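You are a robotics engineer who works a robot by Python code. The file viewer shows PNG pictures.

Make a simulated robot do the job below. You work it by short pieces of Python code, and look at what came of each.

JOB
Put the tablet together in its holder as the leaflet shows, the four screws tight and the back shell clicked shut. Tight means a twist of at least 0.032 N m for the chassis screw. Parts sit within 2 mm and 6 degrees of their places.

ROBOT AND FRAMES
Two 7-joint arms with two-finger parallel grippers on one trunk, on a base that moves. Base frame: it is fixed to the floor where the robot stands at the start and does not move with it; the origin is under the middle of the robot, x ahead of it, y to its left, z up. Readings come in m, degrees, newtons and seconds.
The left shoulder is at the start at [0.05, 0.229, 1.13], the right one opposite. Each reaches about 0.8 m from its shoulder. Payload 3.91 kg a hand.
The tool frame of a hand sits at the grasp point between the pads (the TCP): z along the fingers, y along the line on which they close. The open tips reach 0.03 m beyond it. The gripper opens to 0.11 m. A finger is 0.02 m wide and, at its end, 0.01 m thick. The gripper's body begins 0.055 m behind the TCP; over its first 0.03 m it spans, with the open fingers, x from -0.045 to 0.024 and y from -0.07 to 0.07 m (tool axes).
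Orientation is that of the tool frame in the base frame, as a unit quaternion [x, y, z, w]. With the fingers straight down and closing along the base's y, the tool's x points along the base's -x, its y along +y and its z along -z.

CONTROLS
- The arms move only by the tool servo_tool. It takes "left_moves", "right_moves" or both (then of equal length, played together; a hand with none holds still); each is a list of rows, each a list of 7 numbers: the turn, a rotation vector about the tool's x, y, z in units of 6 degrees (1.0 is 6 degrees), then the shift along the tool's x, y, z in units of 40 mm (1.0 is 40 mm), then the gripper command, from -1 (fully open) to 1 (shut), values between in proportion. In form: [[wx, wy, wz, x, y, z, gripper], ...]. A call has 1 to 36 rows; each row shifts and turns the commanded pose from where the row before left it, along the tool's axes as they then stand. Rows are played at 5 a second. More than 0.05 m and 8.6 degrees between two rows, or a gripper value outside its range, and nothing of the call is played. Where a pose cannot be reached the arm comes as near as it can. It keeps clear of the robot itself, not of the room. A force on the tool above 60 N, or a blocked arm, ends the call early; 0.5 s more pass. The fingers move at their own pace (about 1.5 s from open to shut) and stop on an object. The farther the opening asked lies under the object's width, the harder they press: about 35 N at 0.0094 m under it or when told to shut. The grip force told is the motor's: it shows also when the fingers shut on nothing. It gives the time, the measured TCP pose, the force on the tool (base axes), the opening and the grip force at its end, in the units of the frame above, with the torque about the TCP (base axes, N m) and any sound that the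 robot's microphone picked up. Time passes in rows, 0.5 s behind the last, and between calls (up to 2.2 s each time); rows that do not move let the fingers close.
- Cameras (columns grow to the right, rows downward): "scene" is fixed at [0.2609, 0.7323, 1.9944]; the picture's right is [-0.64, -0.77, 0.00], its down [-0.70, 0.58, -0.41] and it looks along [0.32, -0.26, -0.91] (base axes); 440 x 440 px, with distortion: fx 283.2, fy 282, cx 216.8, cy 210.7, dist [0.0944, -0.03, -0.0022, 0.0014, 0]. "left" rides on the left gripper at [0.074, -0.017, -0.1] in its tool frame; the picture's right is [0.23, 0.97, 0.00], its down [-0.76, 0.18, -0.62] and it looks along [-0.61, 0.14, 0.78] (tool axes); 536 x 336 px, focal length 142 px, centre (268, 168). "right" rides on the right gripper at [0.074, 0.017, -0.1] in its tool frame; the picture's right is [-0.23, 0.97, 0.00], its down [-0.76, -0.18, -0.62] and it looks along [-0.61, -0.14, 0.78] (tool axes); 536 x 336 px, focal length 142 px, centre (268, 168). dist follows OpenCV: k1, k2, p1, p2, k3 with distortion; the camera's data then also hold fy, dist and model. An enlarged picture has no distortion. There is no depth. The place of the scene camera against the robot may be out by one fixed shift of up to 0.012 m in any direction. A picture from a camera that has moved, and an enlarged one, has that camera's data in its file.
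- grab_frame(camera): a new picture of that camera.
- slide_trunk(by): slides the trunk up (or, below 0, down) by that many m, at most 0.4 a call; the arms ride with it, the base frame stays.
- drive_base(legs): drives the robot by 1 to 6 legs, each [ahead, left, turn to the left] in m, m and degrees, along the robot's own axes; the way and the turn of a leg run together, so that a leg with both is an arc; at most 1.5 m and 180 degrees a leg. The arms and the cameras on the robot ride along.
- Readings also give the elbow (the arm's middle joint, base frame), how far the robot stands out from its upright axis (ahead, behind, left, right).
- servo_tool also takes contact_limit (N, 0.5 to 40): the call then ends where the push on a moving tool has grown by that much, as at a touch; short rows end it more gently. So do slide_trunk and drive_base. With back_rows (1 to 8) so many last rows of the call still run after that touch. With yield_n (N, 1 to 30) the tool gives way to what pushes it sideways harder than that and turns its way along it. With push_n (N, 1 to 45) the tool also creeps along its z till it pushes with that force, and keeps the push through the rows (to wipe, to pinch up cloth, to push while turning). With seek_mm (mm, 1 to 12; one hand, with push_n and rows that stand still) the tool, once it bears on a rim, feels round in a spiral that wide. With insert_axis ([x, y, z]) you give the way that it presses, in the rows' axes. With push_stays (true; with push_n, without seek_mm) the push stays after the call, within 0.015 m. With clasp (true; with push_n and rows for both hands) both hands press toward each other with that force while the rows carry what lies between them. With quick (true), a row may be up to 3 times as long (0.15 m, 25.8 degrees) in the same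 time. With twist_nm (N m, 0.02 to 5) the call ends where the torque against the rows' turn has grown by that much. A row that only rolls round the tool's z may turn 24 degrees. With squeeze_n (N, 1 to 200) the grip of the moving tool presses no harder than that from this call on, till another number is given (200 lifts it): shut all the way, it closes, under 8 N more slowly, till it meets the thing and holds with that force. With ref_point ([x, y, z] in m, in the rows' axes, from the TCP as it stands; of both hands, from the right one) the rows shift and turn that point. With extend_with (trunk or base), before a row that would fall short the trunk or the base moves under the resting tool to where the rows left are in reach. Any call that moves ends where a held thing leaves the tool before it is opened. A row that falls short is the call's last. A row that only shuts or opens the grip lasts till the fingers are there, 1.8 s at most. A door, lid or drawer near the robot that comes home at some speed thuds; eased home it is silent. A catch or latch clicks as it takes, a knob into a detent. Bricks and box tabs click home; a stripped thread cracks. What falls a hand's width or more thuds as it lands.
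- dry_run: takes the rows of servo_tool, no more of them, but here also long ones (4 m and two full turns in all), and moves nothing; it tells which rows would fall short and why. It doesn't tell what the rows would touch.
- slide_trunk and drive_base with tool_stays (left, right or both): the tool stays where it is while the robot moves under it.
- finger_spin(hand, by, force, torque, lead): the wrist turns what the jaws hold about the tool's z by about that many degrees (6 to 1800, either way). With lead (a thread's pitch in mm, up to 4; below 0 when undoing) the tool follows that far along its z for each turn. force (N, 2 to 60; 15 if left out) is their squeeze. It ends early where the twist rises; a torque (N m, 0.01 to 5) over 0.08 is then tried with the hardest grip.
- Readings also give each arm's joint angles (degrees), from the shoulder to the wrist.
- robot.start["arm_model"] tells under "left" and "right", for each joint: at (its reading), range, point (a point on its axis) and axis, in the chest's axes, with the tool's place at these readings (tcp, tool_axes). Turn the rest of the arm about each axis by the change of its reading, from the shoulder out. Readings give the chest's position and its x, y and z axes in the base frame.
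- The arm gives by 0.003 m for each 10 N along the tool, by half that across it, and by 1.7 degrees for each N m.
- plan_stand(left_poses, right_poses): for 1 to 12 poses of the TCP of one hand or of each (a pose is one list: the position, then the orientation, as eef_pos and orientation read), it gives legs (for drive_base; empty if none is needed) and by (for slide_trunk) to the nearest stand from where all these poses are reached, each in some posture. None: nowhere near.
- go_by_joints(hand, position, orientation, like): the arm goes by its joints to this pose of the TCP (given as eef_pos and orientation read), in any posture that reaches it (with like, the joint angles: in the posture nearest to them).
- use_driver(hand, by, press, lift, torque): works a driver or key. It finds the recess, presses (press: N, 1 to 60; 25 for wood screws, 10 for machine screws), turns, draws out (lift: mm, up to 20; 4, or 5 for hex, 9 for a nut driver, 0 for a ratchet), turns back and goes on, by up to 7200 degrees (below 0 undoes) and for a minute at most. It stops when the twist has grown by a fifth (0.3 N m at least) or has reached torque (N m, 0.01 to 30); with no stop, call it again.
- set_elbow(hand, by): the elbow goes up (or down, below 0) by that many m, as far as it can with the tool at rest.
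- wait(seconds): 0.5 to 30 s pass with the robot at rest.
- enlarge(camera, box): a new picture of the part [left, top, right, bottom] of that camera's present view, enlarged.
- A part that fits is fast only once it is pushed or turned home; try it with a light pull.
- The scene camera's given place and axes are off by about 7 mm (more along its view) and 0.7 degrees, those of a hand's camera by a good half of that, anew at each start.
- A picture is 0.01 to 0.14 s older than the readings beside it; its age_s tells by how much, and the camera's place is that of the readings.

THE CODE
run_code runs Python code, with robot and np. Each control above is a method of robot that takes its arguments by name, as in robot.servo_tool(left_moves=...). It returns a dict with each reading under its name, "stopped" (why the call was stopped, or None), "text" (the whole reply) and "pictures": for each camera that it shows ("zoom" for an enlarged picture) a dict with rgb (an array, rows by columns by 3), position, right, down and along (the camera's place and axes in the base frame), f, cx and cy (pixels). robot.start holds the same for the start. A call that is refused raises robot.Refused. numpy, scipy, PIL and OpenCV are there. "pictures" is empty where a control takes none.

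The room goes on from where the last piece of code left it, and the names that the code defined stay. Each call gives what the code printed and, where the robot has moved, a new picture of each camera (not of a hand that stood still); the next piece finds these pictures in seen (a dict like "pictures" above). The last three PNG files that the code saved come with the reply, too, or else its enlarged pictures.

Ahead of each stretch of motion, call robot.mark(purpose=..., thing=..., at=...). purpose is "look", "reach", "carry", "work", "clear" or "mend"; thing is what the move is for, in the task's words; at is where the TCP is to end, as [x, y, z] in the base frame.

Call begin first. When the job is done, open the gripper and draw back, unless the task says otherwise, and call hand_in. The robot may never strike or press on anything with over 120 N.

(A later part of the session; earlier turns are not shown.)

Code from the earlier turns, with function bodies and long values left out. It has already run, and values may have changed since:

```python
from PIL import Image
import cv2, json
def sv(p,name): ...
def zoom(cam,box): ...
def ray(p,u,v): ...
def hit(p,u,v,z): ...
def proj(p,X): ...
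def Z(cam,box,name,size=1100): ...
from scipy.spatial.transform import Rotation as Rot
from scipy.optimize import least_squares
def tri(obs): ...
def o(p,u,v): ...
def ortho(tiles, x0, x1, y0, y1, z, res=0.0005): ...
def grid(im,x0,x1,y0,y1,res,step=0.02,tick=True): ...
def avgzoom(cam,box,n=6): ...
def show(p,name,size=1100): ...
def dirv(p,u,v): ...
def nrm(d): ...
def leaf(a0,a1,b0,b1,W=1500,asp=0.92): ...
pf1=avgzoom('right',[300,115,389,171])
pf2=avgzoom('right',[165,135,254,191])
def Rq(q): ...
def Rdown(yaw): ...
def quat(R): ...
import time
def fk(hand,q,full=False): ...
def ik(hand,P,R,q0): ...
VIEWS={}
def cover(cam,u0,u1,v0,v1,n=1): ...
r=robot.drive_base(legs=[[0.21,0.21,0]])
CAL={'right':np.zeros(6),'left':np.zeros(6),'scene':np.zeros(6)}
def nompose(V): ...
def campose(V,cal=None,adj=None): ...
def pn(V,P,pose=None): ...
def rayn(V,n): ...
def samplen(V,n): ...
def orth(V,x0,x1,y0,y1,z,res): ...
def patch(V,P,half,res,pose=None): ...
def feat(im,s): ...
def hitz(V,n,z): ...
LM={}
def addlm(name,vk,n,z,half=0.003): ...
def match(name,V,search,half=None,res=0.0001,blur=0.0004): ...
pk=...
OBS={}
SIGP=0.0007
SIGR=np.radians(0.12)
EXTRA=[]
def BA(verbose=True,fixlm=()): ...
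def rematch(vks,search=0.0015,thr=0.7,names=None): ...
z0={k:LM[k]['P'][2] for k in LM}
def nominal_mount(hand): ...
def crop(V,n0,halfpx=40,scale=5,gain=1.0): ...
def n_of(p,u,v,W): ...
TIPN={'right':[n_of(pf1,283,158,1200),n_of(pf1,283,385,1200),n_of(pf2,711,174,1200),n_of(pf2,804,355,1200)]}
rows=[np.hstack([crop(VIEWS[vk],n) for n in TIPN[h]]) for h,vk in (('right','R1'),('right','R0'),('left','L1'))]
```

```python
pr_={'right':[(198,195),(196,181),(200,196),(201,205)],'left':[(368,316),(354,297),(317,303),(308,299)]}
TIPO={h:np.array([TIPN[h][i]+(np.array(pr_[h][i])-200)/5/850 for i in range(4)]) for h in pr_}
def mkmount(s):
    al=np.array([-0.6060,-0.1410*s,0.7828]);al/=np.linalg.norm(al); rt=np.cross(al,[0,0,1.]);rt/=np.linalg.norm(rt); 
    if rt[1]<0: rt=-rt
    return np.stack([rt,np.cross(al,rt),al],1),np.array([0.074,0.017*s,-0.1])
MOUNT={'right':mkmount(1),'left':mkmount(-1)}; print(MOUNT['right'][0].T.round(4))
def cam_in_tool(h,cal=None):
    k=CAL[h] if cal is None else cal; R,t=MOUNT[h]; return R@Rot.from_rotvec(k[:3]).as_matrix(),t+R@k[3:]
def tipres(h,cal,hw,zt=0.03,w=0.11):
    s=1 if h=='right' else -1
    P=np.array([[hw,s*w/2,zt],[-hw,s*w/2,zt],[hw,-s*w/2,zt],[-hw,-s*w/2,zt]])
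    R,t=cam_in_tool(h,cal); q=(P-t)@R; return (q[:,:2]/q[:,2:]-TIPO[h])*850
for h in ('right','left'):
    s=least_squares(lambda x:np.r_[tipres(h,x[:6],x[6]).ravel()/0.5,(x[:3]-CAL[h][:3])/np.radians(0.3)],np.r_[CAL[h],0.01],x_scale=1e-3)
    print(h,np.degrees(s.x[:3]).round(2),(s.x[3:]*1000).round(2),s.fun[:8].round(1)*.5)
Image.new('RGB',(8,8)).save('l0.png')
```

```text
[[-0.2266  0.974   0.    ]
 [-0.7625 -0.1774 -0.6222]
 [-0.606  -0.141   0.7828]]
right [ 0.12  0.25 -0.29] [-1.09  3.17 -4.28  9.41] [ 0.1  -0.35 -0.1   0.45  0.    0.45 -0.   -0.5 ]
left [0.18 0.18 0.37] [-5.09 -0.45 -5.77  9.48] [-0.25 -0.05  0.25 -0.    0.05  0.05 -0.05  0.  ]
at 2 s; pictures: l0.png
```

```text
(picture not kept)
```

```python
def planes(cal,P):
    out=[]
    for g in (['mL1','mL2','mL3','mL4','mM2','mM3','mM4'],['hFL','hFR','hNL','hNR'],['sFL','sFR','sNL','sNR'],['c1','c2','c3','c4','c5','c6']):
        z=np.array([P[k][2] for k in g if k in P]); out.append((z-z.mean())/0.0002 if len(z) else np.zeros(0))
    return np.concatenate(out)
EXTRA[:]=[planes]; BA()
def tabframe():
    global T0,TY
    a=LM['hFL']['P']-LM['hFR']['P']+LM['hNL']['P']-LM['hNR']['P']; b=LM['hFL']['P']-LM['hNL']['P']+LM['hFR']['P']-LM['hNR']['P']
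    TY=np.degrees((np.arctan2(-a[0],a[1])+np.arctan2(b[1],b[0]))/2)
    T0=np.mean([LM[k]['P'] for k in('hFL','hFR','hNL','hNR')],0); print('tab',T0*1000,TY)
tabframe()
def Rz(a): return Rot.from_euler('z',a,degrees=True).as_matrix()
def TW(x,y,z):  # tablet mm (z above the ledge) -> world m
    return T0+Rz(TY)@np.array([x,y,z])/1000
def WT(P): return (np.asarray(P)-T0)@Rz(TY)*1000
def orthF(V,O,yaw,x0,x1,y0,y1,z,res,step=5,gam=1.0,lab=None,lines=False):
    xs=x1-res*np.arange(int(round((x1-x0)/res))+1); ys=y1-res*np.arange(int(round((y1-y0)/res))+1)
    X,Y=np.meshgrid(xs,ys,indexing='ij'); P=np.stack([X,Y,np.full_like(X,z)],-1)/1000@Rz(yaw).T+O
    im=samplen(V,pn(V,P))[0]; im=np.ascontiguousarray((255*(im/255)**gam).astype(np.uint8))
    if step:
        for x in np.arange(np.ceil(x0),x1+.01,1):
            r=int(round((x1-x)/res)); big=x%step==0
            if big or res<0.2: cv2.line(im,(0,r),(9 if big else 4,r),(255,0,0),1)
            if big: cv2.putText(im,f'{x:.0f}',(10,r+4),0,0.38,(255,0,255),1)
        for y in np.arange(np.ceil(y0),y1+.01,1):
            c=int(round((y1-y)/res)); big=y%step==0
            if big or res<0.2: cv2.line(im,(c,0),(c,9 if big else 4),(255,0,0),1)
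            if big: cv2.putText(im,f'{y:.0f}',(c-10,20),0,0.38,(255,0,255),1)
    if lab: cv2.putText(im,lab,(im.shape[1]-70,im.shape[0]-8),0,0.5,(0,255,0),1)
    return im
def oT(vk,*a,**k): return orthF(VIEWS[vk],T0,TY,*a,lab=vk,**k)
def save(im,name='l0.png'): Image.fromarray(im).save(name)
save(np.hstack([oT(vk,-65,65,74,106,0,0.1,gam=1.6) for vk in ('R0','R1','L0','L1','S0')]),'l0.png')
save(np.hstack([oT(vk,-65,65,-102,-70,0,0.1,gam=1.6) for vk in ('R0','R1','L0','L1','S0')]),'l1.png')
```

```text
right [ 0.15  0.14 -0.47] [ 3.2  1.8 -0.8] sd [0.1  0.11 0.13] [2.1 2.1 2.1]
left [0.27 0.15 0.25] [-2.9 -2.7 -1.5] sd [0.1  0.12 0.13] [2.1 2.1 2.1]
scene [-0.21  0.69  0.4 ] [-10.1   4.7  12.7] sd [0.09 0.09 0.12] [2.8 2.9 3.1]
L0 31 med px 0.2 [0.02 0.02 0.  ] [ 0.1 -0.3  0. ]
L1 48 med px 0.15 [ 0.    0.02 -0.02] [-0.2  0.2 -0.1]
R0 31 med px 0.22 [-0.06  0.03  0.01] [-0.4  0.3  0.1]
R1 41 med px 0.16 [ 0.04 -0.01  0.05] [ 0.5 -0.1  0. ]
S0 46 med px 0.11 [-0.  0. -0.] [ 0.  0. -0.]
tab [570.29790654 236.08937407 809.54322086] -3.336557805830951
at 2 s; pictures: l0.png, l1.png
```

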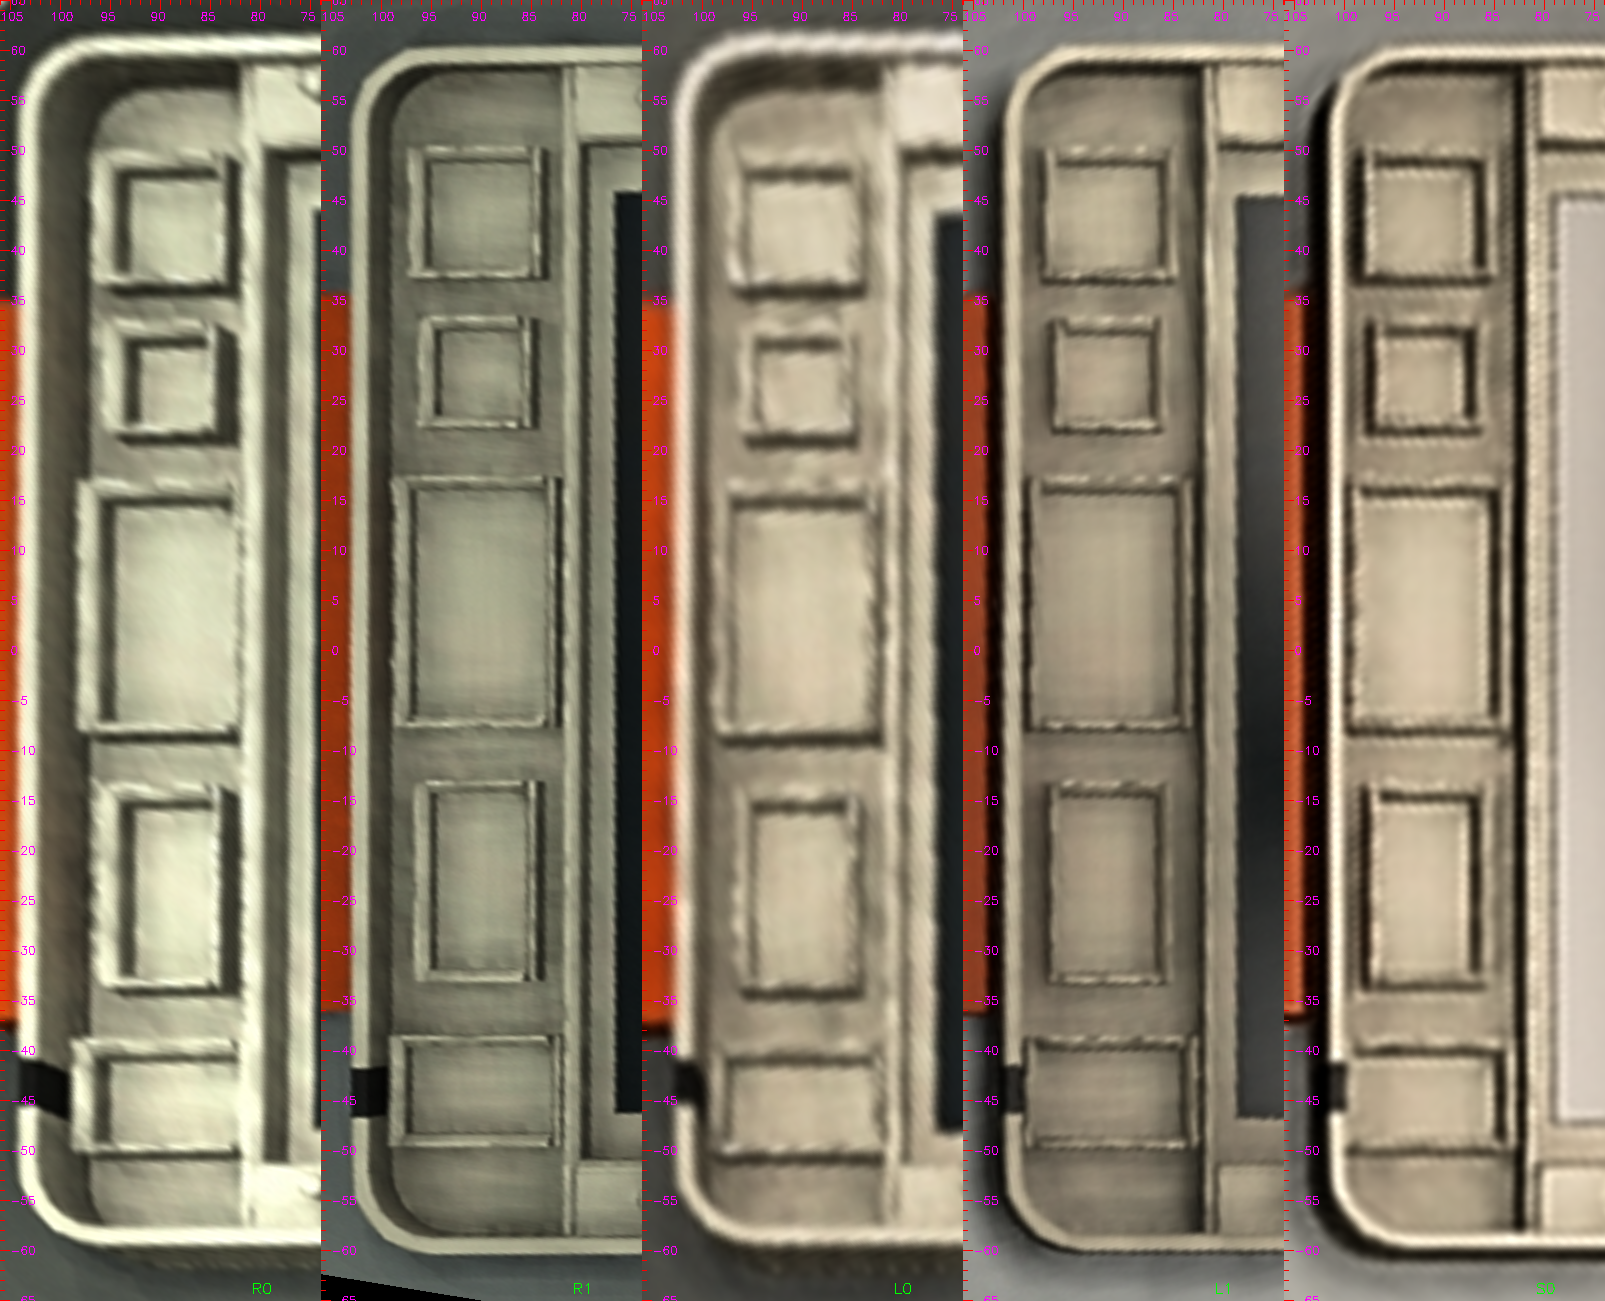

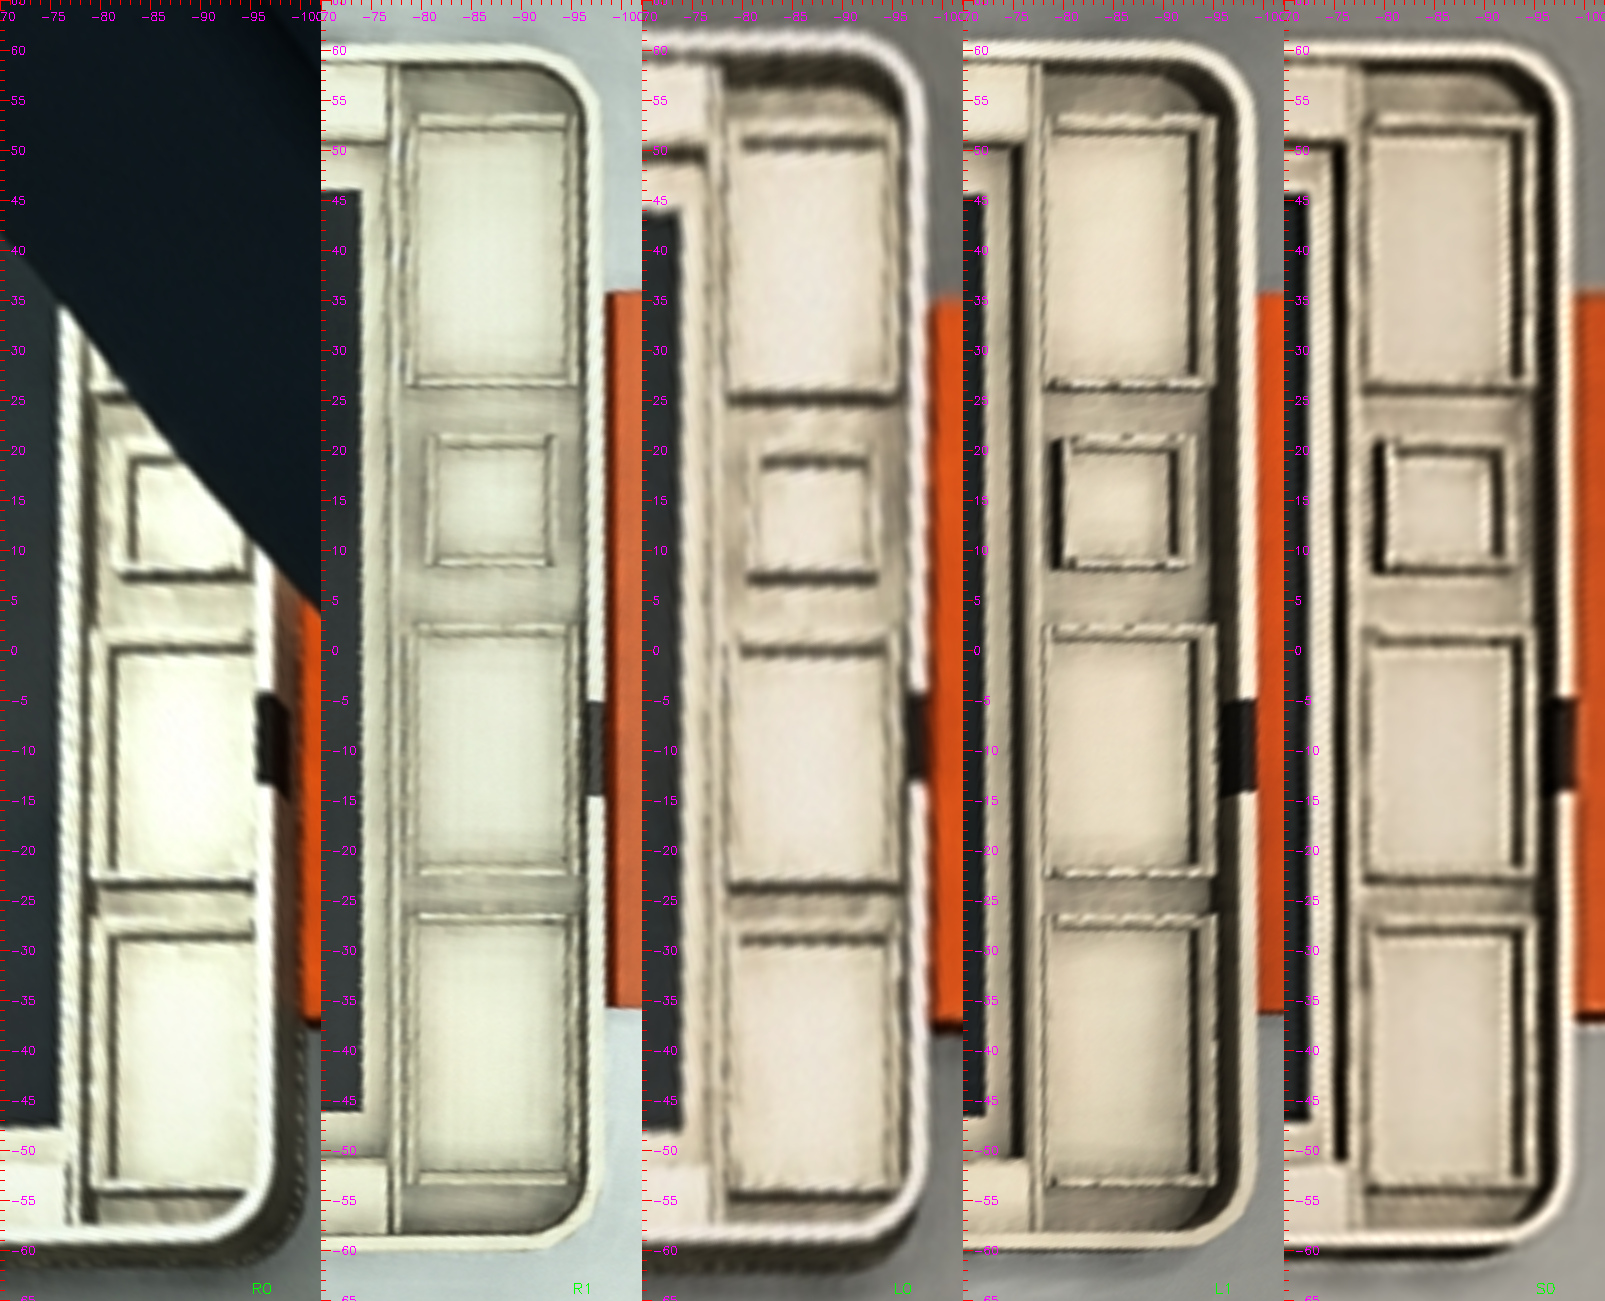

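```python
PARTS={'purple':[.5455,.004],'cam':[.4855,-.060],'card':[.492,.0665],'jack':[.487,-.020],'motor':[.547,.064],'spkA':[.542,-.072],'usb':[.483,-.102],'orange':[.612,-.012]}
def strip(names,vks,z,h=14,res=0.14):
    return np.vstack([np.hstack([orthF(VIEWS[vk],np.r_[PARTS[n],z],TY,-h,h,-h,h,0,res,lab=vk) for n in names]) for vk in vks])
save(strip(['purple','cam','jack','motor','card','spkA','usb'],['R0','R1','L0','L1','S0'],0.8095,14,0.12))
for vk in ['R0','R1','L0','L1','S0']:
    c=campose(VIEWS[vk])[1]; d=(np.array([.52,0,.8095])-c)@Rz(TY); print(vk,(d[:2]/-d[2]).round(2))
```

```text
R0 [0.49 0.17]
R1 [-0.05 -0.44]
L0 [ 0.6  -0.43]
L1 [ 0.12 -0.97]
S0 [ 0.25 -0.62]
at 2 s; pictures: l0.png
```

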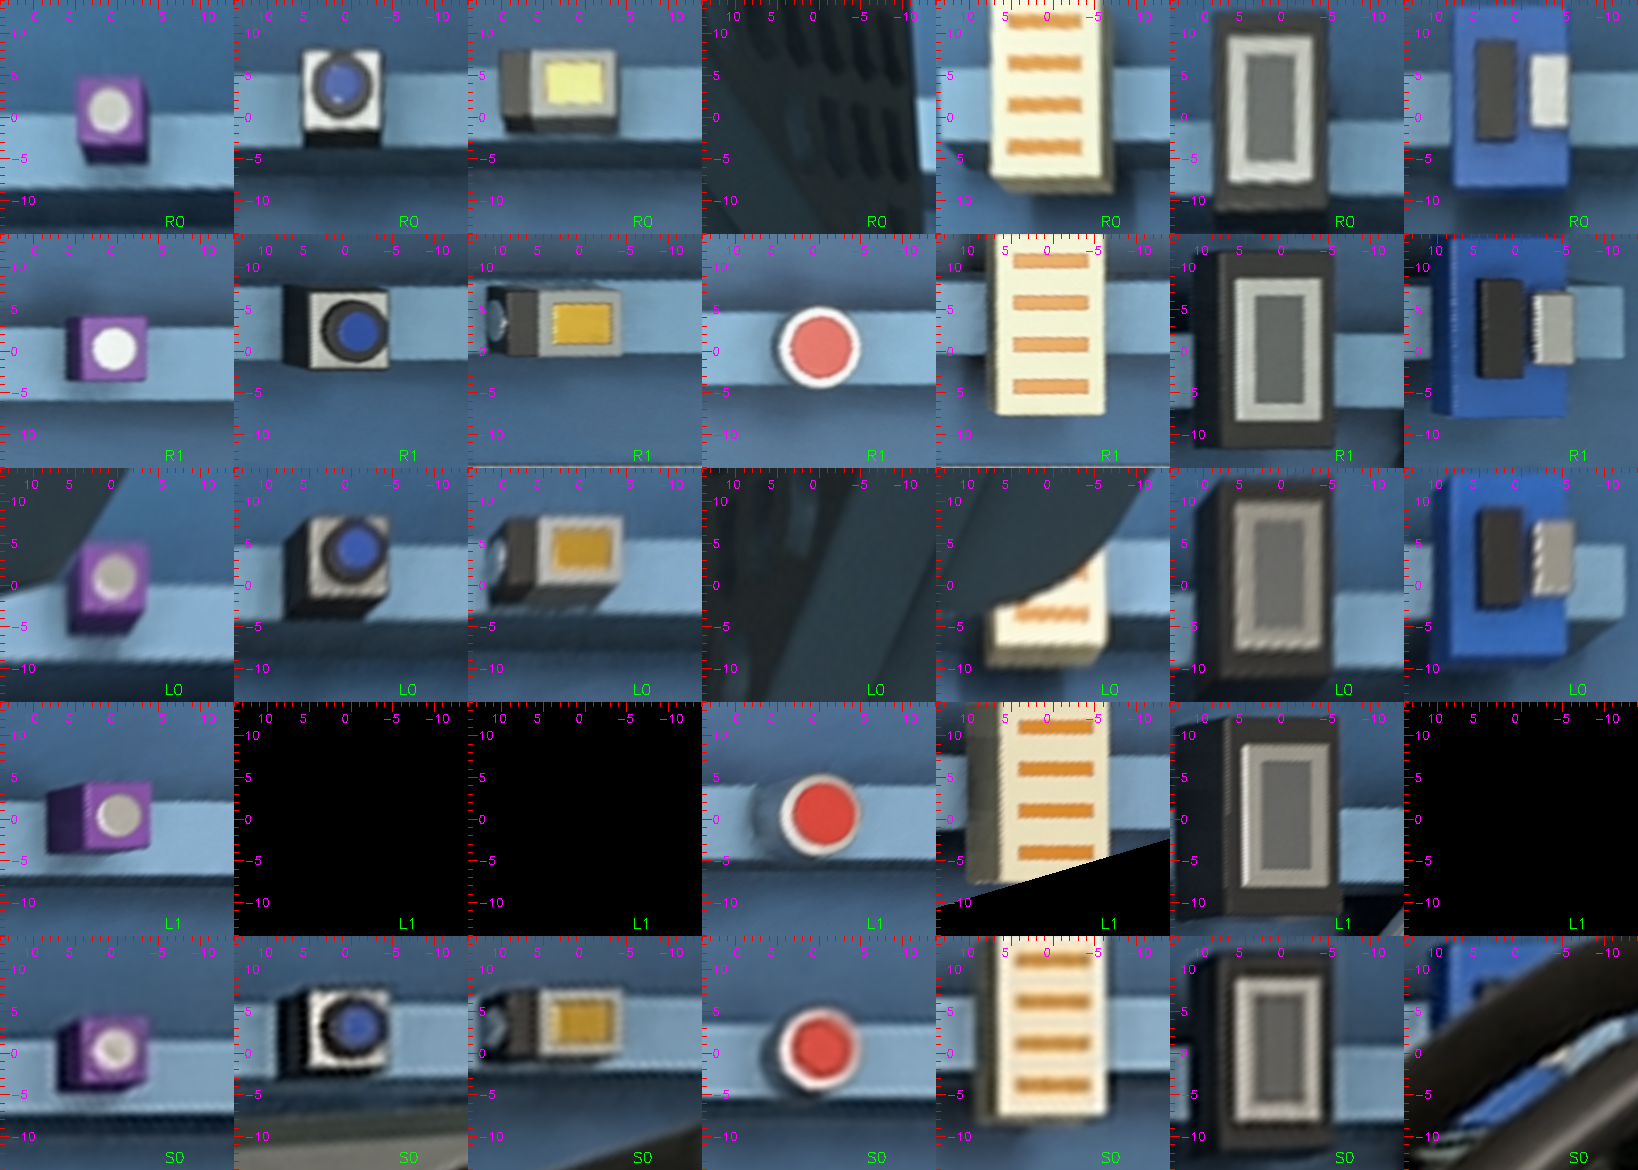

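```python
from scipy.interpolate import PchipInterpolator
from scipy.spatial.transform import Slerp
LAST=r
ZT=0.03
def tool_from_view(vk):
    V=VIEWS[vk]; R,c=campose(V); Rm,t=cam_in_tool(V['cam']); Rt=R@Rm.T; return c-Rt@t,Rt
CMD={'right':[tool_from_view('R1')[0],Rdown(0)],'left':[tool_from_view('L1')[0],Rdown(0.1)]}
GR={'right':-1.,'left':-1.}
print(CMD)
def g_of(w): return float(np.clip(1-2*w/0.11,-1,1))
def tip(h): return CMD[h][0]+CMD[h][1][:,2]*ZT
def plan(h,pts,R=None,w=None,v=0.2,n=None,r=0.03,gspan=(0.1,0.8),rspan=(0.05,0.9),end_slow=True):
    """tip waypoints (world), rounded corners, eased speed; returns poses of the TCP and grips"""
    P0,R0=CMD[h]; R1=R0 if R is None else R; W=[tip(h)]+[np.array(p,float) for p in pts]
    D=[W[0]]
    for i in range(1,len(W)-1):
        a,b,c=W[i-1:i+2]; la=np.linalg.norm(b-a); lc=np.linalg.norm(c-b)
        ra=min(r,la*(0.7 if i==1 else .5)); rc=min(r,lc*(0.7 if i==len(W)-2 else .5))
        p0=b-(b-a)/max(la,1e-9)*ra; p2=b+(c-b)/max(lc,1e-9)*rc
        for t in np.linspace(0,1,12): D.append((1-t)**2*p0+2*t*(1-t)*b+t*t*p2)
    D.append(W[-1]); D=np.array(D); s=np.r_[0,np.cumsum(np.linalg.norm(np.diff(D,axis=0),axis=1)+1e-9)]
    rv=Rot.from_matrix(R0.T@R1).as_rotvec(); ang=np.degrees(np.linalg.norm(rv))
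    g0=GR[h]; g1=g0 if w is None else g_of(w)
    if n is None: n=int(max(np.ceil(s[-1]*1.5/(v*0.2)),np.ceil(ang*2.2/7.5),np.ceil(abs(g1-g0)*4),2))
    n=min(n,36); t=np.arange(1,n+1)/n; e=3*t*t-2*t**3; out=[]
    for k in range(n):
        p=np.array([np.interp(e[k]*s[-1],s,D[:,j]) for j in range(3)])
        fr=np.clip((e[k]-rspan[0])/(rspan[1]-rspan[0]),0,1); fg=np.clip((t[k]-gspan[0])/(gspan[1]-gspan[0]),0,1)
        Rk=R0@Rot.from_rotvec(rv*fr).as_matrix(); out.append((p-Rk[:,2]*ZT,Rk,g0+(g1-g0)*fg))
    return out
def rows_of(h,poses):
    P,R=CMD[h]; rows=[]
    for p,Rk,g in poses:
        rows.append([*(np.degrees(Rot.from_matrix(R.T@Rk).as_rotvec())/6),*(R.T@(p-P)/0.04),float(g)]); P,R=p,Rk
    return [[float(x) for x in r_] for r_ in rows]
def hold(poses,n,g=None):
    p,R,g0=poses[-1]; return poses+[(p,R,g0 if g is None else g)]*n
def here(h): return [(CMD[h][0].copy(),CMD[h][1].copy(),GR[h])]
LOG=[]
def play(right=None,left=None,quiet=False,**kw):
    global LAST
    a={}
    for h,ps in (('right',right),('left',left)):
        if ps is not None: a[h+'_moves']=rows_of(h,ps)
    r=robot.servo_tool(**a,**kw); LAST=r
    for h,ps in (('right',right),('left',left)):
        if ps is None: continue
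        CMD[h]=[ps[-1][0].copy(),ps[-1][1].copy()]; GR[h]=ps[-1][2]
        e=(np.array(r[h+'_eef_pos'])-CMD[h][0])*1000; er=np.degrees(Rot.from_matrix(Rq(r[h+'_orientation'])@CMD[h][1].T).as_rotvec())
        LOG.append((h,CMD[h][0].copy(),CMD[h][1].copy(),r[h+'_eef_pos'],r[h+'_orientation'],r['stopped']))
        if not quiet: print(h,'t',r['time'],'tip',(tip(h)*1000).round(1),'read-cmd',e.round(1),er.round(1),'F',r[h+'_wrist_force'],'w',r[h+'_width'],'gf',r[h+'_grasp_force'])
    known=('time','left_','right_','trunk','robot x','stands','chest')
    for l in r['text'].split('\n'):
        if not l.startswith(known): print('>>',l)
    return r
pR=plan('right',[[0.5455,0.004,0.92],[0.5455,0.004,0.832]],R=Rdown(TY),w=0.02,r=0.08)
pL=plan('left',[[0.70,0.59,0.97]],R=Rdown(-45),w=0.045,n=len(pR))
print(len(pR),robot.dry_run(right_moves=rows_of('right',pR),left_moves=rows_of('left',pL))['text'])
for nm,a,b in [('cup',(52,142),(26,149)),]:
    pa=np.array([0.8-a[1]*.0005,0.64-a[0]*.0005,0.8]); pb=np.array([0.8-b[1]*.0005,0.64-b[0]*.0005,0.8])
    print(nm,tri([(VIEWS['L1']['tiles'][0],*proj(VIEWS['L1']['tiles'][0],pa)),(VIEWS['R1']['tiles'][0],*proj(VIEWS['R1']['tiles'][0],pb))]))
save(np.zeros((8,8,3),np.uint8))
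```

```text
{'right': [array([0.62064597, 0.13920121, 1.07480199]), array([[-1.,  0.,  0.],
       [ 0.,  1.,  0.],
       [ 0.,  0., -1.]])], 'left': [array([0.57097197, 0.42359799, 1.12253035]), array([[-0.99999848, -0.00174533,  0.        ],
       [-0.00174533,  0.99999848,  0.        ],
       [ 0.        ,  0.        , -1.        ]])]}
11 every row is in reach
cup (array([0.71788797, 0.60481451, 0.81816799]), [np.float64(1.0), np.float64(1.0)])
at 2 s; pictures: scene, l0.png
```

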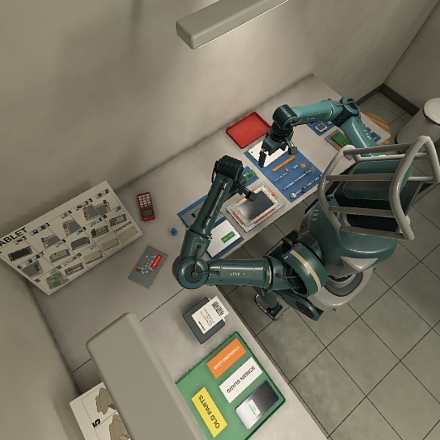

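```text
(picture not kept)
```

```python
robot.mark(purpose='reach',thing='purple module (step 2)',at=[0.5455,0.004,0.862])
r=play(pR,pL)
def snap(name,cam,pts=None,rad=0.012,n=1,extra=()):
    """zoom tiles round the given world points (default: all landmarks in sight)"""
    p0=robot.grab_frame(camera=cam)['pictures'][cam]
    V=dict(cam=cam,tiles=[p0]); Wd,H=(89,56)
    P=[LM[k]['P'] for k in LM if not LM[k].get('gone')]+[np.array(q,float) for q in (pts or [])]
    nl=len(P)-len(pts or [])
    R,c=campose(V); cells=set()
    for i,q in enumerate(P):
        if (q-c)@R[:,2]<0.03: continue
        rr=0.006 if i<nl else rad
        if i<nl and np.linalg.norm(q-c)>0.62: continue
        for dx,dy in ((0,0),(1,1),(1,-1),(-1,1),(-1,-1),(1,0),(0,1),(-1,0),(0,-1)):
            nn=pn(V,q+np.array([dx,dy,0])*rr); u,v=nn*142+[268,168]
            if 0<=u<536 and 0<=v<205: cells.add((int(u//80),int(v//48)))
    for u,v in extra: cells.add((int(u//80),int(v//48)))
    V['tiles']=[avgzoom(cam,[min(max(i*80-4,0),447),max(j*48-4,0),min(max(i*80-4,0),447)+89,max(j*48-4,0)+56],n) for i,j in sorted(cells)]
    V['cmd']=(CMD[cam][0].copy(),CMD[cam][1].copy()); V['w']=LAST[cam+'_width']
    VIEWS[name]=V; return V
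t0=time.time()
V=snap('R2','right',[tip('right'),[.5455,.004,.81],[.4855,-.06,.81],[.54,-.07,.81],[.54,-.11,.81],[.487,0.01,.81],[.487,-.1,.81]],0.02); V2=snap('L2','left',[[.71,.59,.82],[.58,.58,.85]],0.04); print(len(V['tiles']),len(V2['tiles']),time.time()-t0)
def vimg(V,u0,u1,v0,v1,scale=1.0,gam=1.0):
    us=(np.arange(int((u1-u0)*850/142*scale))/scale/850+(u0-268)/142); vs=(np.arange(int((v1-v0)*850/142*scale))/scale/850+(v0-168)/142)
    im=samplen(V,np.stack(np.meshgrid(us,vs),-1))[0]; return (255*(im/255)**gam).astype(np.uint8)
save(vimg(V,160,400,40,190))
```

```text
right t 5.1 tip [545.5   4.  832. ] read-cmd [-0.9 -1.4  1. ] [0.  0.  0.2] F [-0.3, -1.3, -0.1] w 0.0207 gf 0.1
left t 5.1 tip [700. 590. 970.] read-cmd [-4.1 -3.3 -1.6] [-0.1  0.1  0.3] F [-0.1, -0.2, -0.2] w 0.0456 gf 0.1
>> left joints allow a turn about the tool's z of: [150.0, -190.0]
>> right joints allow a turn about the tool's z of: [280.0, -70.0]
24 15 14.089856147766113
at 5 s; pictures: scene, right, left, l0.png
```

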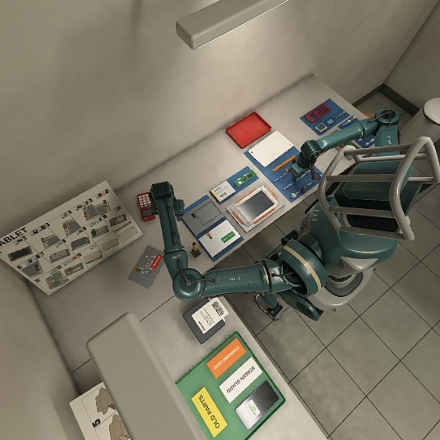

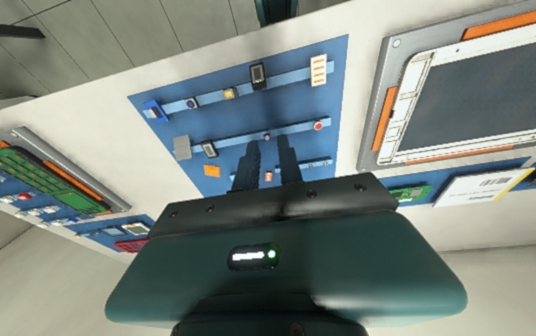

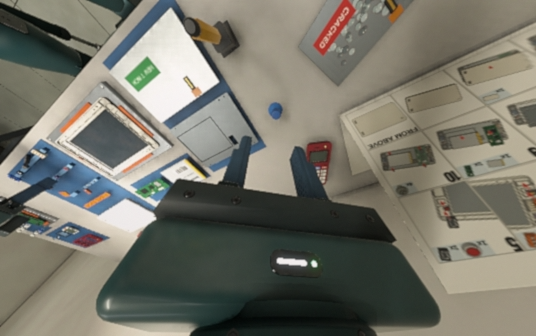

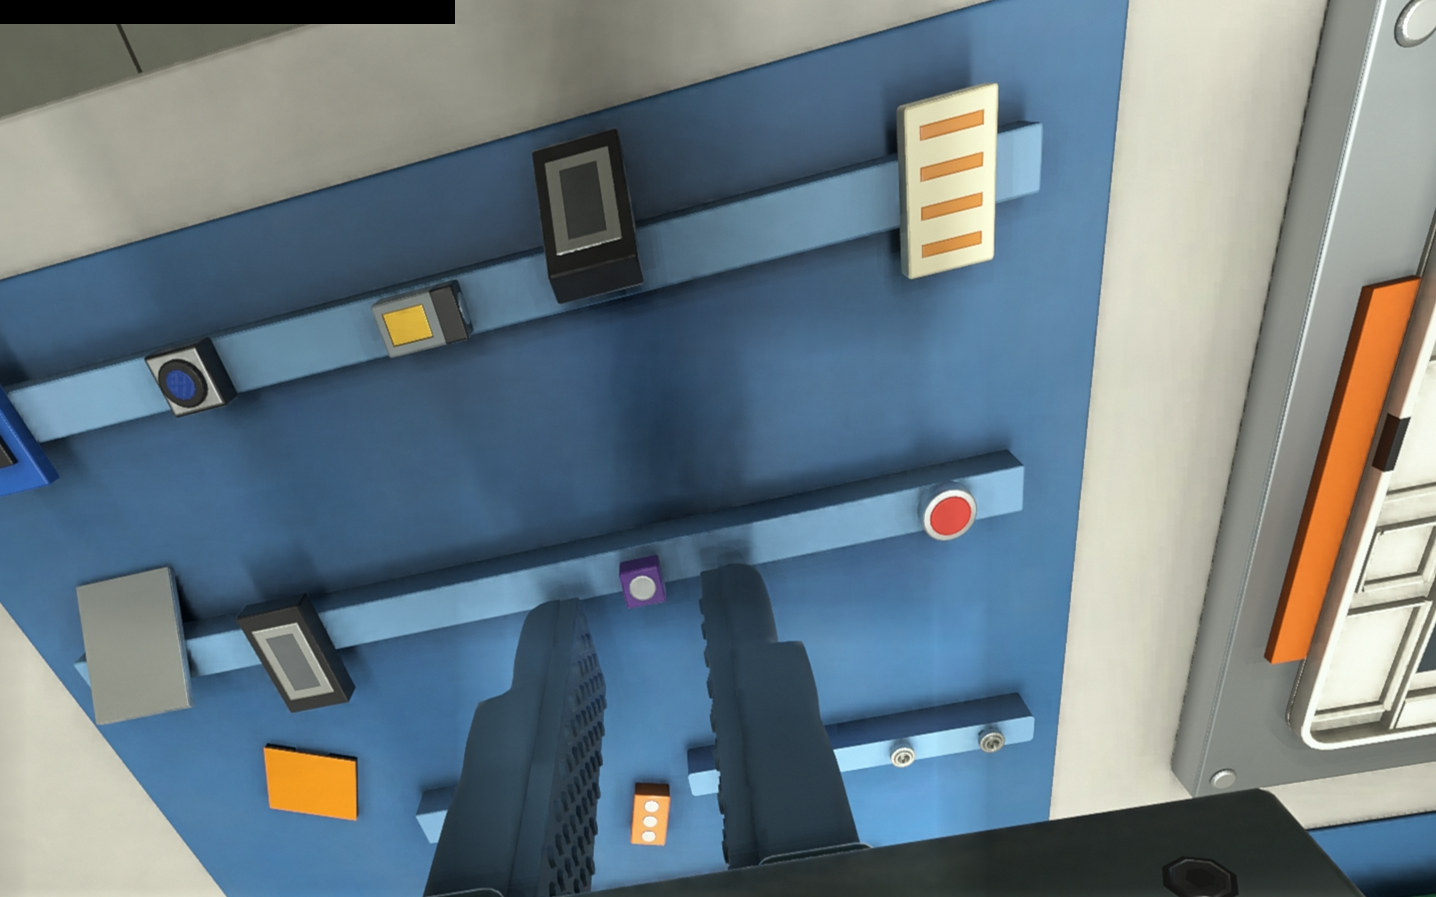

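```python
def nv(u,v,u0=160,v0=40,scale=1.0): return np.array([u/scale/850+(u0-268)/142,v/scale/850+(v0-168)/142])
for k,(u,v,z) in {'card1':(952,125,.809),'card4':(951,243,.809),'jackp':(407,325,.8095),'spkA':(292,662,.8098),'orange':(650,820,.799),'railB':(1023,511,.8048),'railA':(1041,192,.8048),'railS':(1032,741,.8048),'mR4':(None,None,.794)}.items():
    if u: addlm(k,'R2',nv(u,v),z,0.004 if k!='spkA' else .009)
addlm('mR3','R2',pn(VIEWS['R2'],LM['mR3']['P']),0.794)
del LM['mR3']
rematch(['R2','L2'],0.005,0.7)
rematch(['R0','R1','L0','L1','S0'],0.003,0.7,names=['card1','card4','jackp','spkA','orange','railB','railA','railS'])
BA(False); rematch(['R0','R1','L0','L1','S0','R2','L2'],0.0012,0.7); BA(); tabframe()
print([a for a,b in OBS if b=='R2'])
rd=robot.wait(seconds=0.5); print(rd['right_width'],rd['right_eef_pos'],rd['left_eef_pos'],rd['left_width'])
TN2=[nv(701,573),nv(580,598),nv(606,690)]
save(np.hstack([crop(VIEWS['R2'],n) for n in TN2]))
```

```text
right [ 0.12  0.11 -0.41] [ 0.8  0.4 -1.6] sd [0.08 0.1  0.11] [1.3 1.7 1.8]
left [0.27 0.1  0.32] [-4.7 -4.2 -3.2] sd [0.08 0.1  0.11] [1.3 1.6 1.8]
scene [-0.2   0.7   0.49] [-7.   3.8 14.5] sd [0.08 0.08 0.1 ] [2.2 2.2 2.8]
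L0 34 med px 0.23 [0.04 0.01 0.  ] [ 0.4 -0.2 -0.2]
L1 54 med px 0.17 [ 0.   -0.02 -0.02] [-0.2 -0.3 -0.4]
L2 39 med px 0.19 [ 0.02  0.05 -0.  ] [-0.2  0.4  0.6]
R0 36 med px 0.27 [-0.04  0.02 -0.01] [-0.3  0.5  0.4]
R1 48 med px 0.17 [ 0.04 -0.02  0.02] [ 0.4 -0.5  0.5]
R2 23 med px 0.19 [-0.02  0.01  0.04] [-0.1  0.1 -0.8]
S0 51 med px 0.12 [-0.  0. -0.] [ 0.  0. -0.]
tab [568.4062932  233.58207378 810.55327202] -3.428478830636121
['card1', 'card4', 'jackp', 'spkA', 'orange', 'railB', 'railA', 'railS', 'hFL', 'hFR', 'hNR', 'sFR', 'sNR', 'o1', 'o4', 'o8', 'p1', 'p2', 'g1', 'g2', 'g3', 'g4', 'motor', 'purple']
0.0207 [0.5446, 0.0026, 0.8632] [0.6959, 0.5867, 0.9987] 0.0456
at 6 s; pictures: scene, l0.png
```

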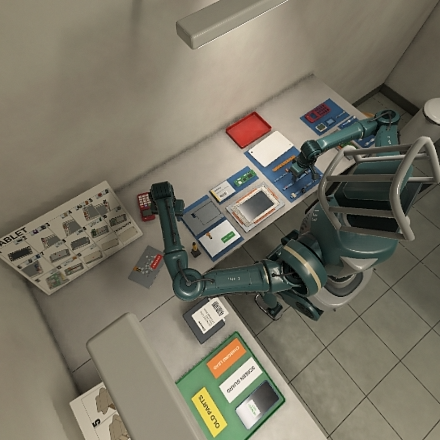

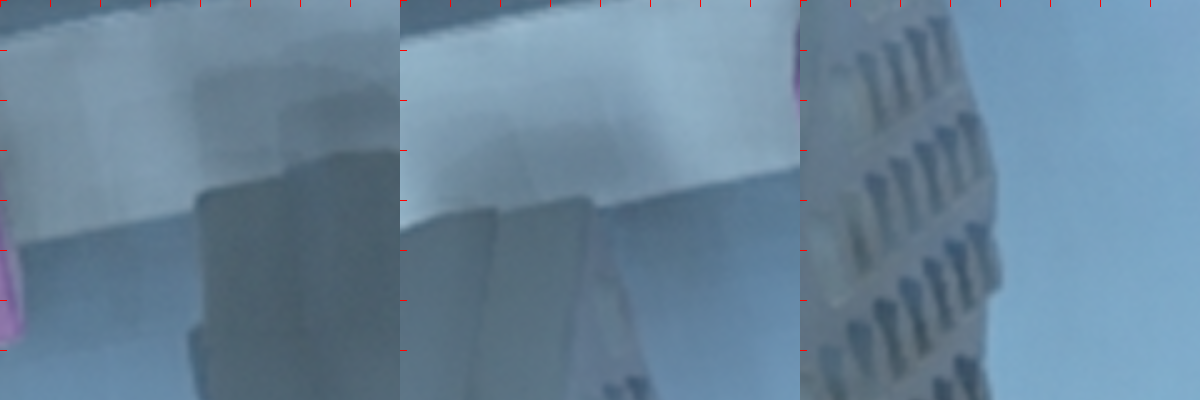

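```python
TO2=np.array([TN2[0]+(np.array([196,193])-200)/5/850,TN2[1]+(np.array([191,195])-200)/5/850])
def f(x):
    # camera mount fixed from BA (rotation refined), tip centre offset free
    cal=np.r_[x[:3],CAL['right'][3:]]; R,t=cam_in_tool('right',cal); o=x[3:6]; hw,d=x[6:8]
    P=np.array([[hw,.055+d,ZT],[-hw,.055+d,ZT],[hw,-.055-d,ZT],[-hw,-.055-d,ZT],[hw,.0207/2+d,ZT],[hw,-.0207/2-d,ZT]])+o
    q=(P-t)@R; return np.r_[((q[:,:2]/q[:,2:]-np.vstack([TIPO['right'],TO2]))*850/0.4).ravel(),(x[:3]-CAL['right'][:3])/np.radians(0.15)]
s=least_squares(f,np.r_[CAL['right'][:3],0,0,0,0.0095,0],x_scale=1e-3); sd=np.sqrt(np.diag(np.linalg.inv(s.jac.T@s.jac)))
print(np.degrees(s.x[:3]).round(2),(s.x[3:]*1000).round(2),(sd[3:]*1000).round(2),(s.fun*.4).round(1))
for vk in('R0','R1','R2','L1','L2'):
    P,R=tool_from_view(vk); print(vk,(P*1000).round(1),np.degrees(Rot.from_matrix(R@Rdown(0).T).as_rotvec()).round(2))
save(np.zeros((8,8,3),np.uint8))
```

```text
[ 0.18  0.16 -0.31] [-0.58  1.52  5.5   9.54  0.66] [0.36 0.31 0.27 0.04 0.06] [ 0.  -0.7 -0.1  0.5 -0.1  0.2  0.  -0.6  0.   0.3  0.   0.2  0.1  0.1
  0.3]
R0 [ 410.6  -72.1 1075.5] [ 0.01 -0.07 -0.01]
R1 [ 620.6  138.8 1075.3] [-0.09 -0.06 -0.04]
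R2 [544.2   2.7 862.6] [-0.01 -0.04 -3.16]
L1 [ 571.   423.1 1122.2] [-0.15  0.07  0.16]
L2 [698.1 587.9 999.6] [ -0.09   0.08 -44.69]
at 6 s; pictures: l0.png
```

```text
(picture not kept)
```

```python
HW=0.00954; DP=0.00066
def tipfit(cal,P):
    out=[];zs=[]
    for h in ('right','left'):
        s=1 if h=='right' else -1
        Q=[[HW,s*(.055+DP),0],[-HW,s*(.055+DP),0],[HW,-s*(.055+DP),0],[-HW,-s*(.055+DP),0]]; O=TIPO[h]
        if h=='right': Q+=[[HW,.0207/2+DP,0],[HW,-.0207/2-DP,0]]; O=np.vstack([O,TO2])
        R,t=cam_in_tool(h,cal[h]); q=(np.array(Q)+[0,0,ZT]-t)@R; out.append(((q[:,:2]/q[:,2:]-O)*850/0.5).ravel())
    return np.concatenate(out)
ZT=0.0345
EXTRA[:]=[planes,tipfit]; BA(); tabframe(); print((tipfit(CAL,None)*.5).round(1))
def vtip(vk):
    P,R=tool_from_view(vk); return P+R[:,2]*ZT,R
print(vtip('R2')[0]*1000,{k:(LM[k]['P']*1000).round(2) for k in('purple','motor','railB','railA','jackp','card1','spkA','orange','g1','mM4')})
O=LM['purple']['P'].copy()
save(np.hstack([orthF(VIEWS[vk],O,TY,-8,8,-8,8,-0.3,0.04,lab=vk) for vk in ('R2','R1','L1','R0')]))
```

```text
right [ 0.16  0.06 -0.34] [-0.5  0.8 -2.6] sd [0.08 0.07 0.04] [0.2 0.2 0.1]
left [0.26 0.08 0.37] [-4.8 -2.8 -4.1] sd [0.08 0.07 0.04] [0.2 0.2 0.1]
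scene [-0.21  0.73  0.56] [-7.3  2.6 12.4] sd [0.08 0.07 0.05] [1.5 1.8 1.3]
L0 34 med px 0.24 [ 0.01  0.05 -0.03] [-0.3 -0.5 -0.3]
L1 54 med px 0.16 [-0.01 -0.01 -0.05] [-0.5 -0.8 -0.6]
L2 39 med px 0.19 [ 0.01  0.07 -0.03] [0.  0.4 0.3]
R0 36 med px 0.28 [-0.04 -0.    0.  ] [-0.3  0.8  0.6]
R1 48 med px 0.18 [ 0.04 -0.05  0.03] [ 0.9 -0.2  0.8]
R2 23 med px 0.18 [-0.03 -0.01  0.05] [ 0.2  0.3 -0.8]
S0 51 med px 0.12 [-0.  0. -0.] [ 0.  0. -0.]
tab [568.46158667 232.81173393 811.38294484] -3.503626244906497
[ 0.  -0.7  0.   0.5 -0.   0.2  0.1 -0.7 -0.1  0.4 -0.1  0.2 -0.3  0.3
  0.3 -0.2 -0.1  0.2  0.2 -0.2]
[544.56728368   2.93128322 828.20786247] {'purple': array([543.12,   1.42, 812.19]), 'motor': array([544.91,  61.11, 811.9 ]), 'railB': array([550.7 ,  75.68, 806.31]), 'railA': array([498.69,  78.91, 806.3 ]), 'jackp': array([488.34, -23.04, 809.5 ]), 'card1': array([485.74,  64.49, 812.39]), 'spkA': array([539.47, -73.37, 812.6 ]), 'orange': array([611.36, -15.99, 802.37]), 'g1': array([592.73, -91.57, 798.46]), 'mM4': array([666.95, 114.19, 795.98])}
at 6 s; pictures: l0.png
```

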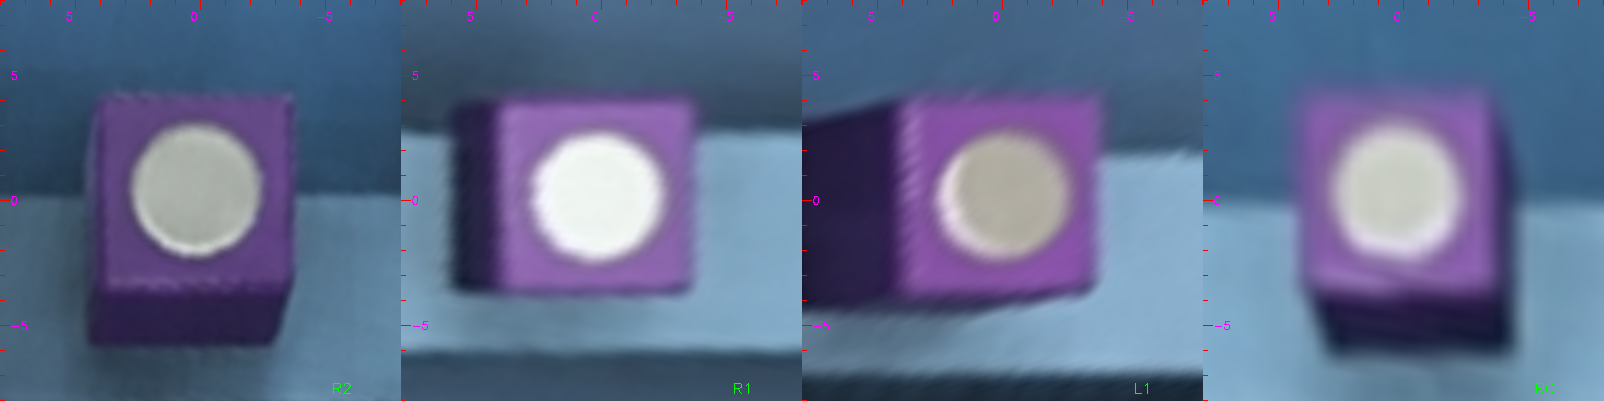

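```python
def sync(vk):
    h=VIEWS[vk]['cam']; P,R=tool_from_view(vk); d=(P-CMD[h][0])*1000
    print('sync',h,d.round(2),np.degrees(Rot.from_matrix(R@CMD[h][1].T).as_rotvec()).round(2)); CMD[h]=[P,R]
def locate(vk,search=0.004,thr=0.65,verbose=True):
    V=VIEWS[vk]; V['adj']=np.zeros(6); names=[k for k in LM if not LM[k].get('gone') and 'sd' in LM[k]]
    for it,sr in enumerate((search,0.001)):
        ob=[]
        for k in names:
            m=match(k,V,sr)
            OBS.pop((k,vk),None)
            if m and m[1]>thr: ob.append((k,m[0]))
        if len(ob)<3: print('too few landmarks',len(ob)); return
        P=np.array([LM[k]['P'] for k,n in ob]); N=np.array([n for k,n in ob])
        def f(a,raw=False):
            R,c=campose(V,None,a); dist=(P-c)@R[:,2]
            e=(pn(V,P,(R,c))-N)*850; sg=np.sqrt(0.3**2+(0.00008*850/dist)**2)[:,None]
            if raw: return e
            e=e/sg; s=np.linalg.norm(e,axis=1,keepdims=True)+1e-9; e=e/s*np.sqrt(4*np.log1p(s*s/4))
            return np.r_[e.ravel(),a[:3]/SIGR,a[3:]/0.001]
        s=least_squares(f,V['adj'],x_scale=1e-3); V['adj']=s.x
    e=np.linalg.norm(f(s.x,True),axis=1)
    for (k,n),ee in zip(ob,e):
        if ee<1.5: OBS[(k,vk)]=n
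    sd=np.sqrt(np.diag(np.linalg.inv(s.jac.T@s.jac)))
    if verbose: print(vk,len(ob),'lm med',np.median(e).round(2),'bad',[k for (k,n),ee in zip(ob,e) if ee>=1.5],'adj',np.degrees(s.x[:3]).round(2),(s.x[3:]*1000).round(1),'sd',(sd[3:]*1000).round(2))
def look(vk,h='right',pts=(),rad=0.02,do_sync=True):
    snap(vk,h,[tip(h)]+list(pts),rad); locate(vk)
    if do_sync: sync(vk)
    t=tip(h); print(' tip',(t*1000).round(2),'tab',WT(t).round(2))
sync('R2'); sync('L2')
Pp=O+Rz(TY)@np.array([.25,.15,-0.3])/1000
ps=plan('right',[Pp-[0,0,0.0019]],R=Rdown(TY),v=0.04)
robot.mark(purpose='reach',thing='purple module (step 2)',at=(ps[-1][0]).tolist())
r=play(hold(hold(ps,1),1,1.0),squeeze_n=6)
LM['purple']['gone']=True
look('R3')
save(vimg(VIEWS['R3'],240,300,125,170,3))
```

```text
sync right [-0.97 -1.06  0.71] [-0.02 -0.06  0.19]
sync left [-1.73 -2.05 -0.8 ] [-0.05  0.13  0.28]
right t 7.8 tip [543.4   1.5 810. ] read-cmd [-0.3  0.2  0.3] [ 0.1  0.1 -0. ] F [-0.2, -1.3, -1.2] w 0.0076 gf 4.2
>> right joints allow a turn about the tool's z of: [280.0, -70.0]
R3 21 lm med 0.57 bad ['sFR', 'sNR', 'o2', 'o7'] adj [-0.02  0.03  0.13] [1.1 0.  0.6] sd [0.08 0.09 0.06]
sync right [-0.27  0.33  0.24] [-0.04 -0.1  -0.16]
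 tip [543.17   1.86 810.23] tab [ -11.13 -232.07   -1.15]
at 8 s; pictures: scene, right, l0.png
```

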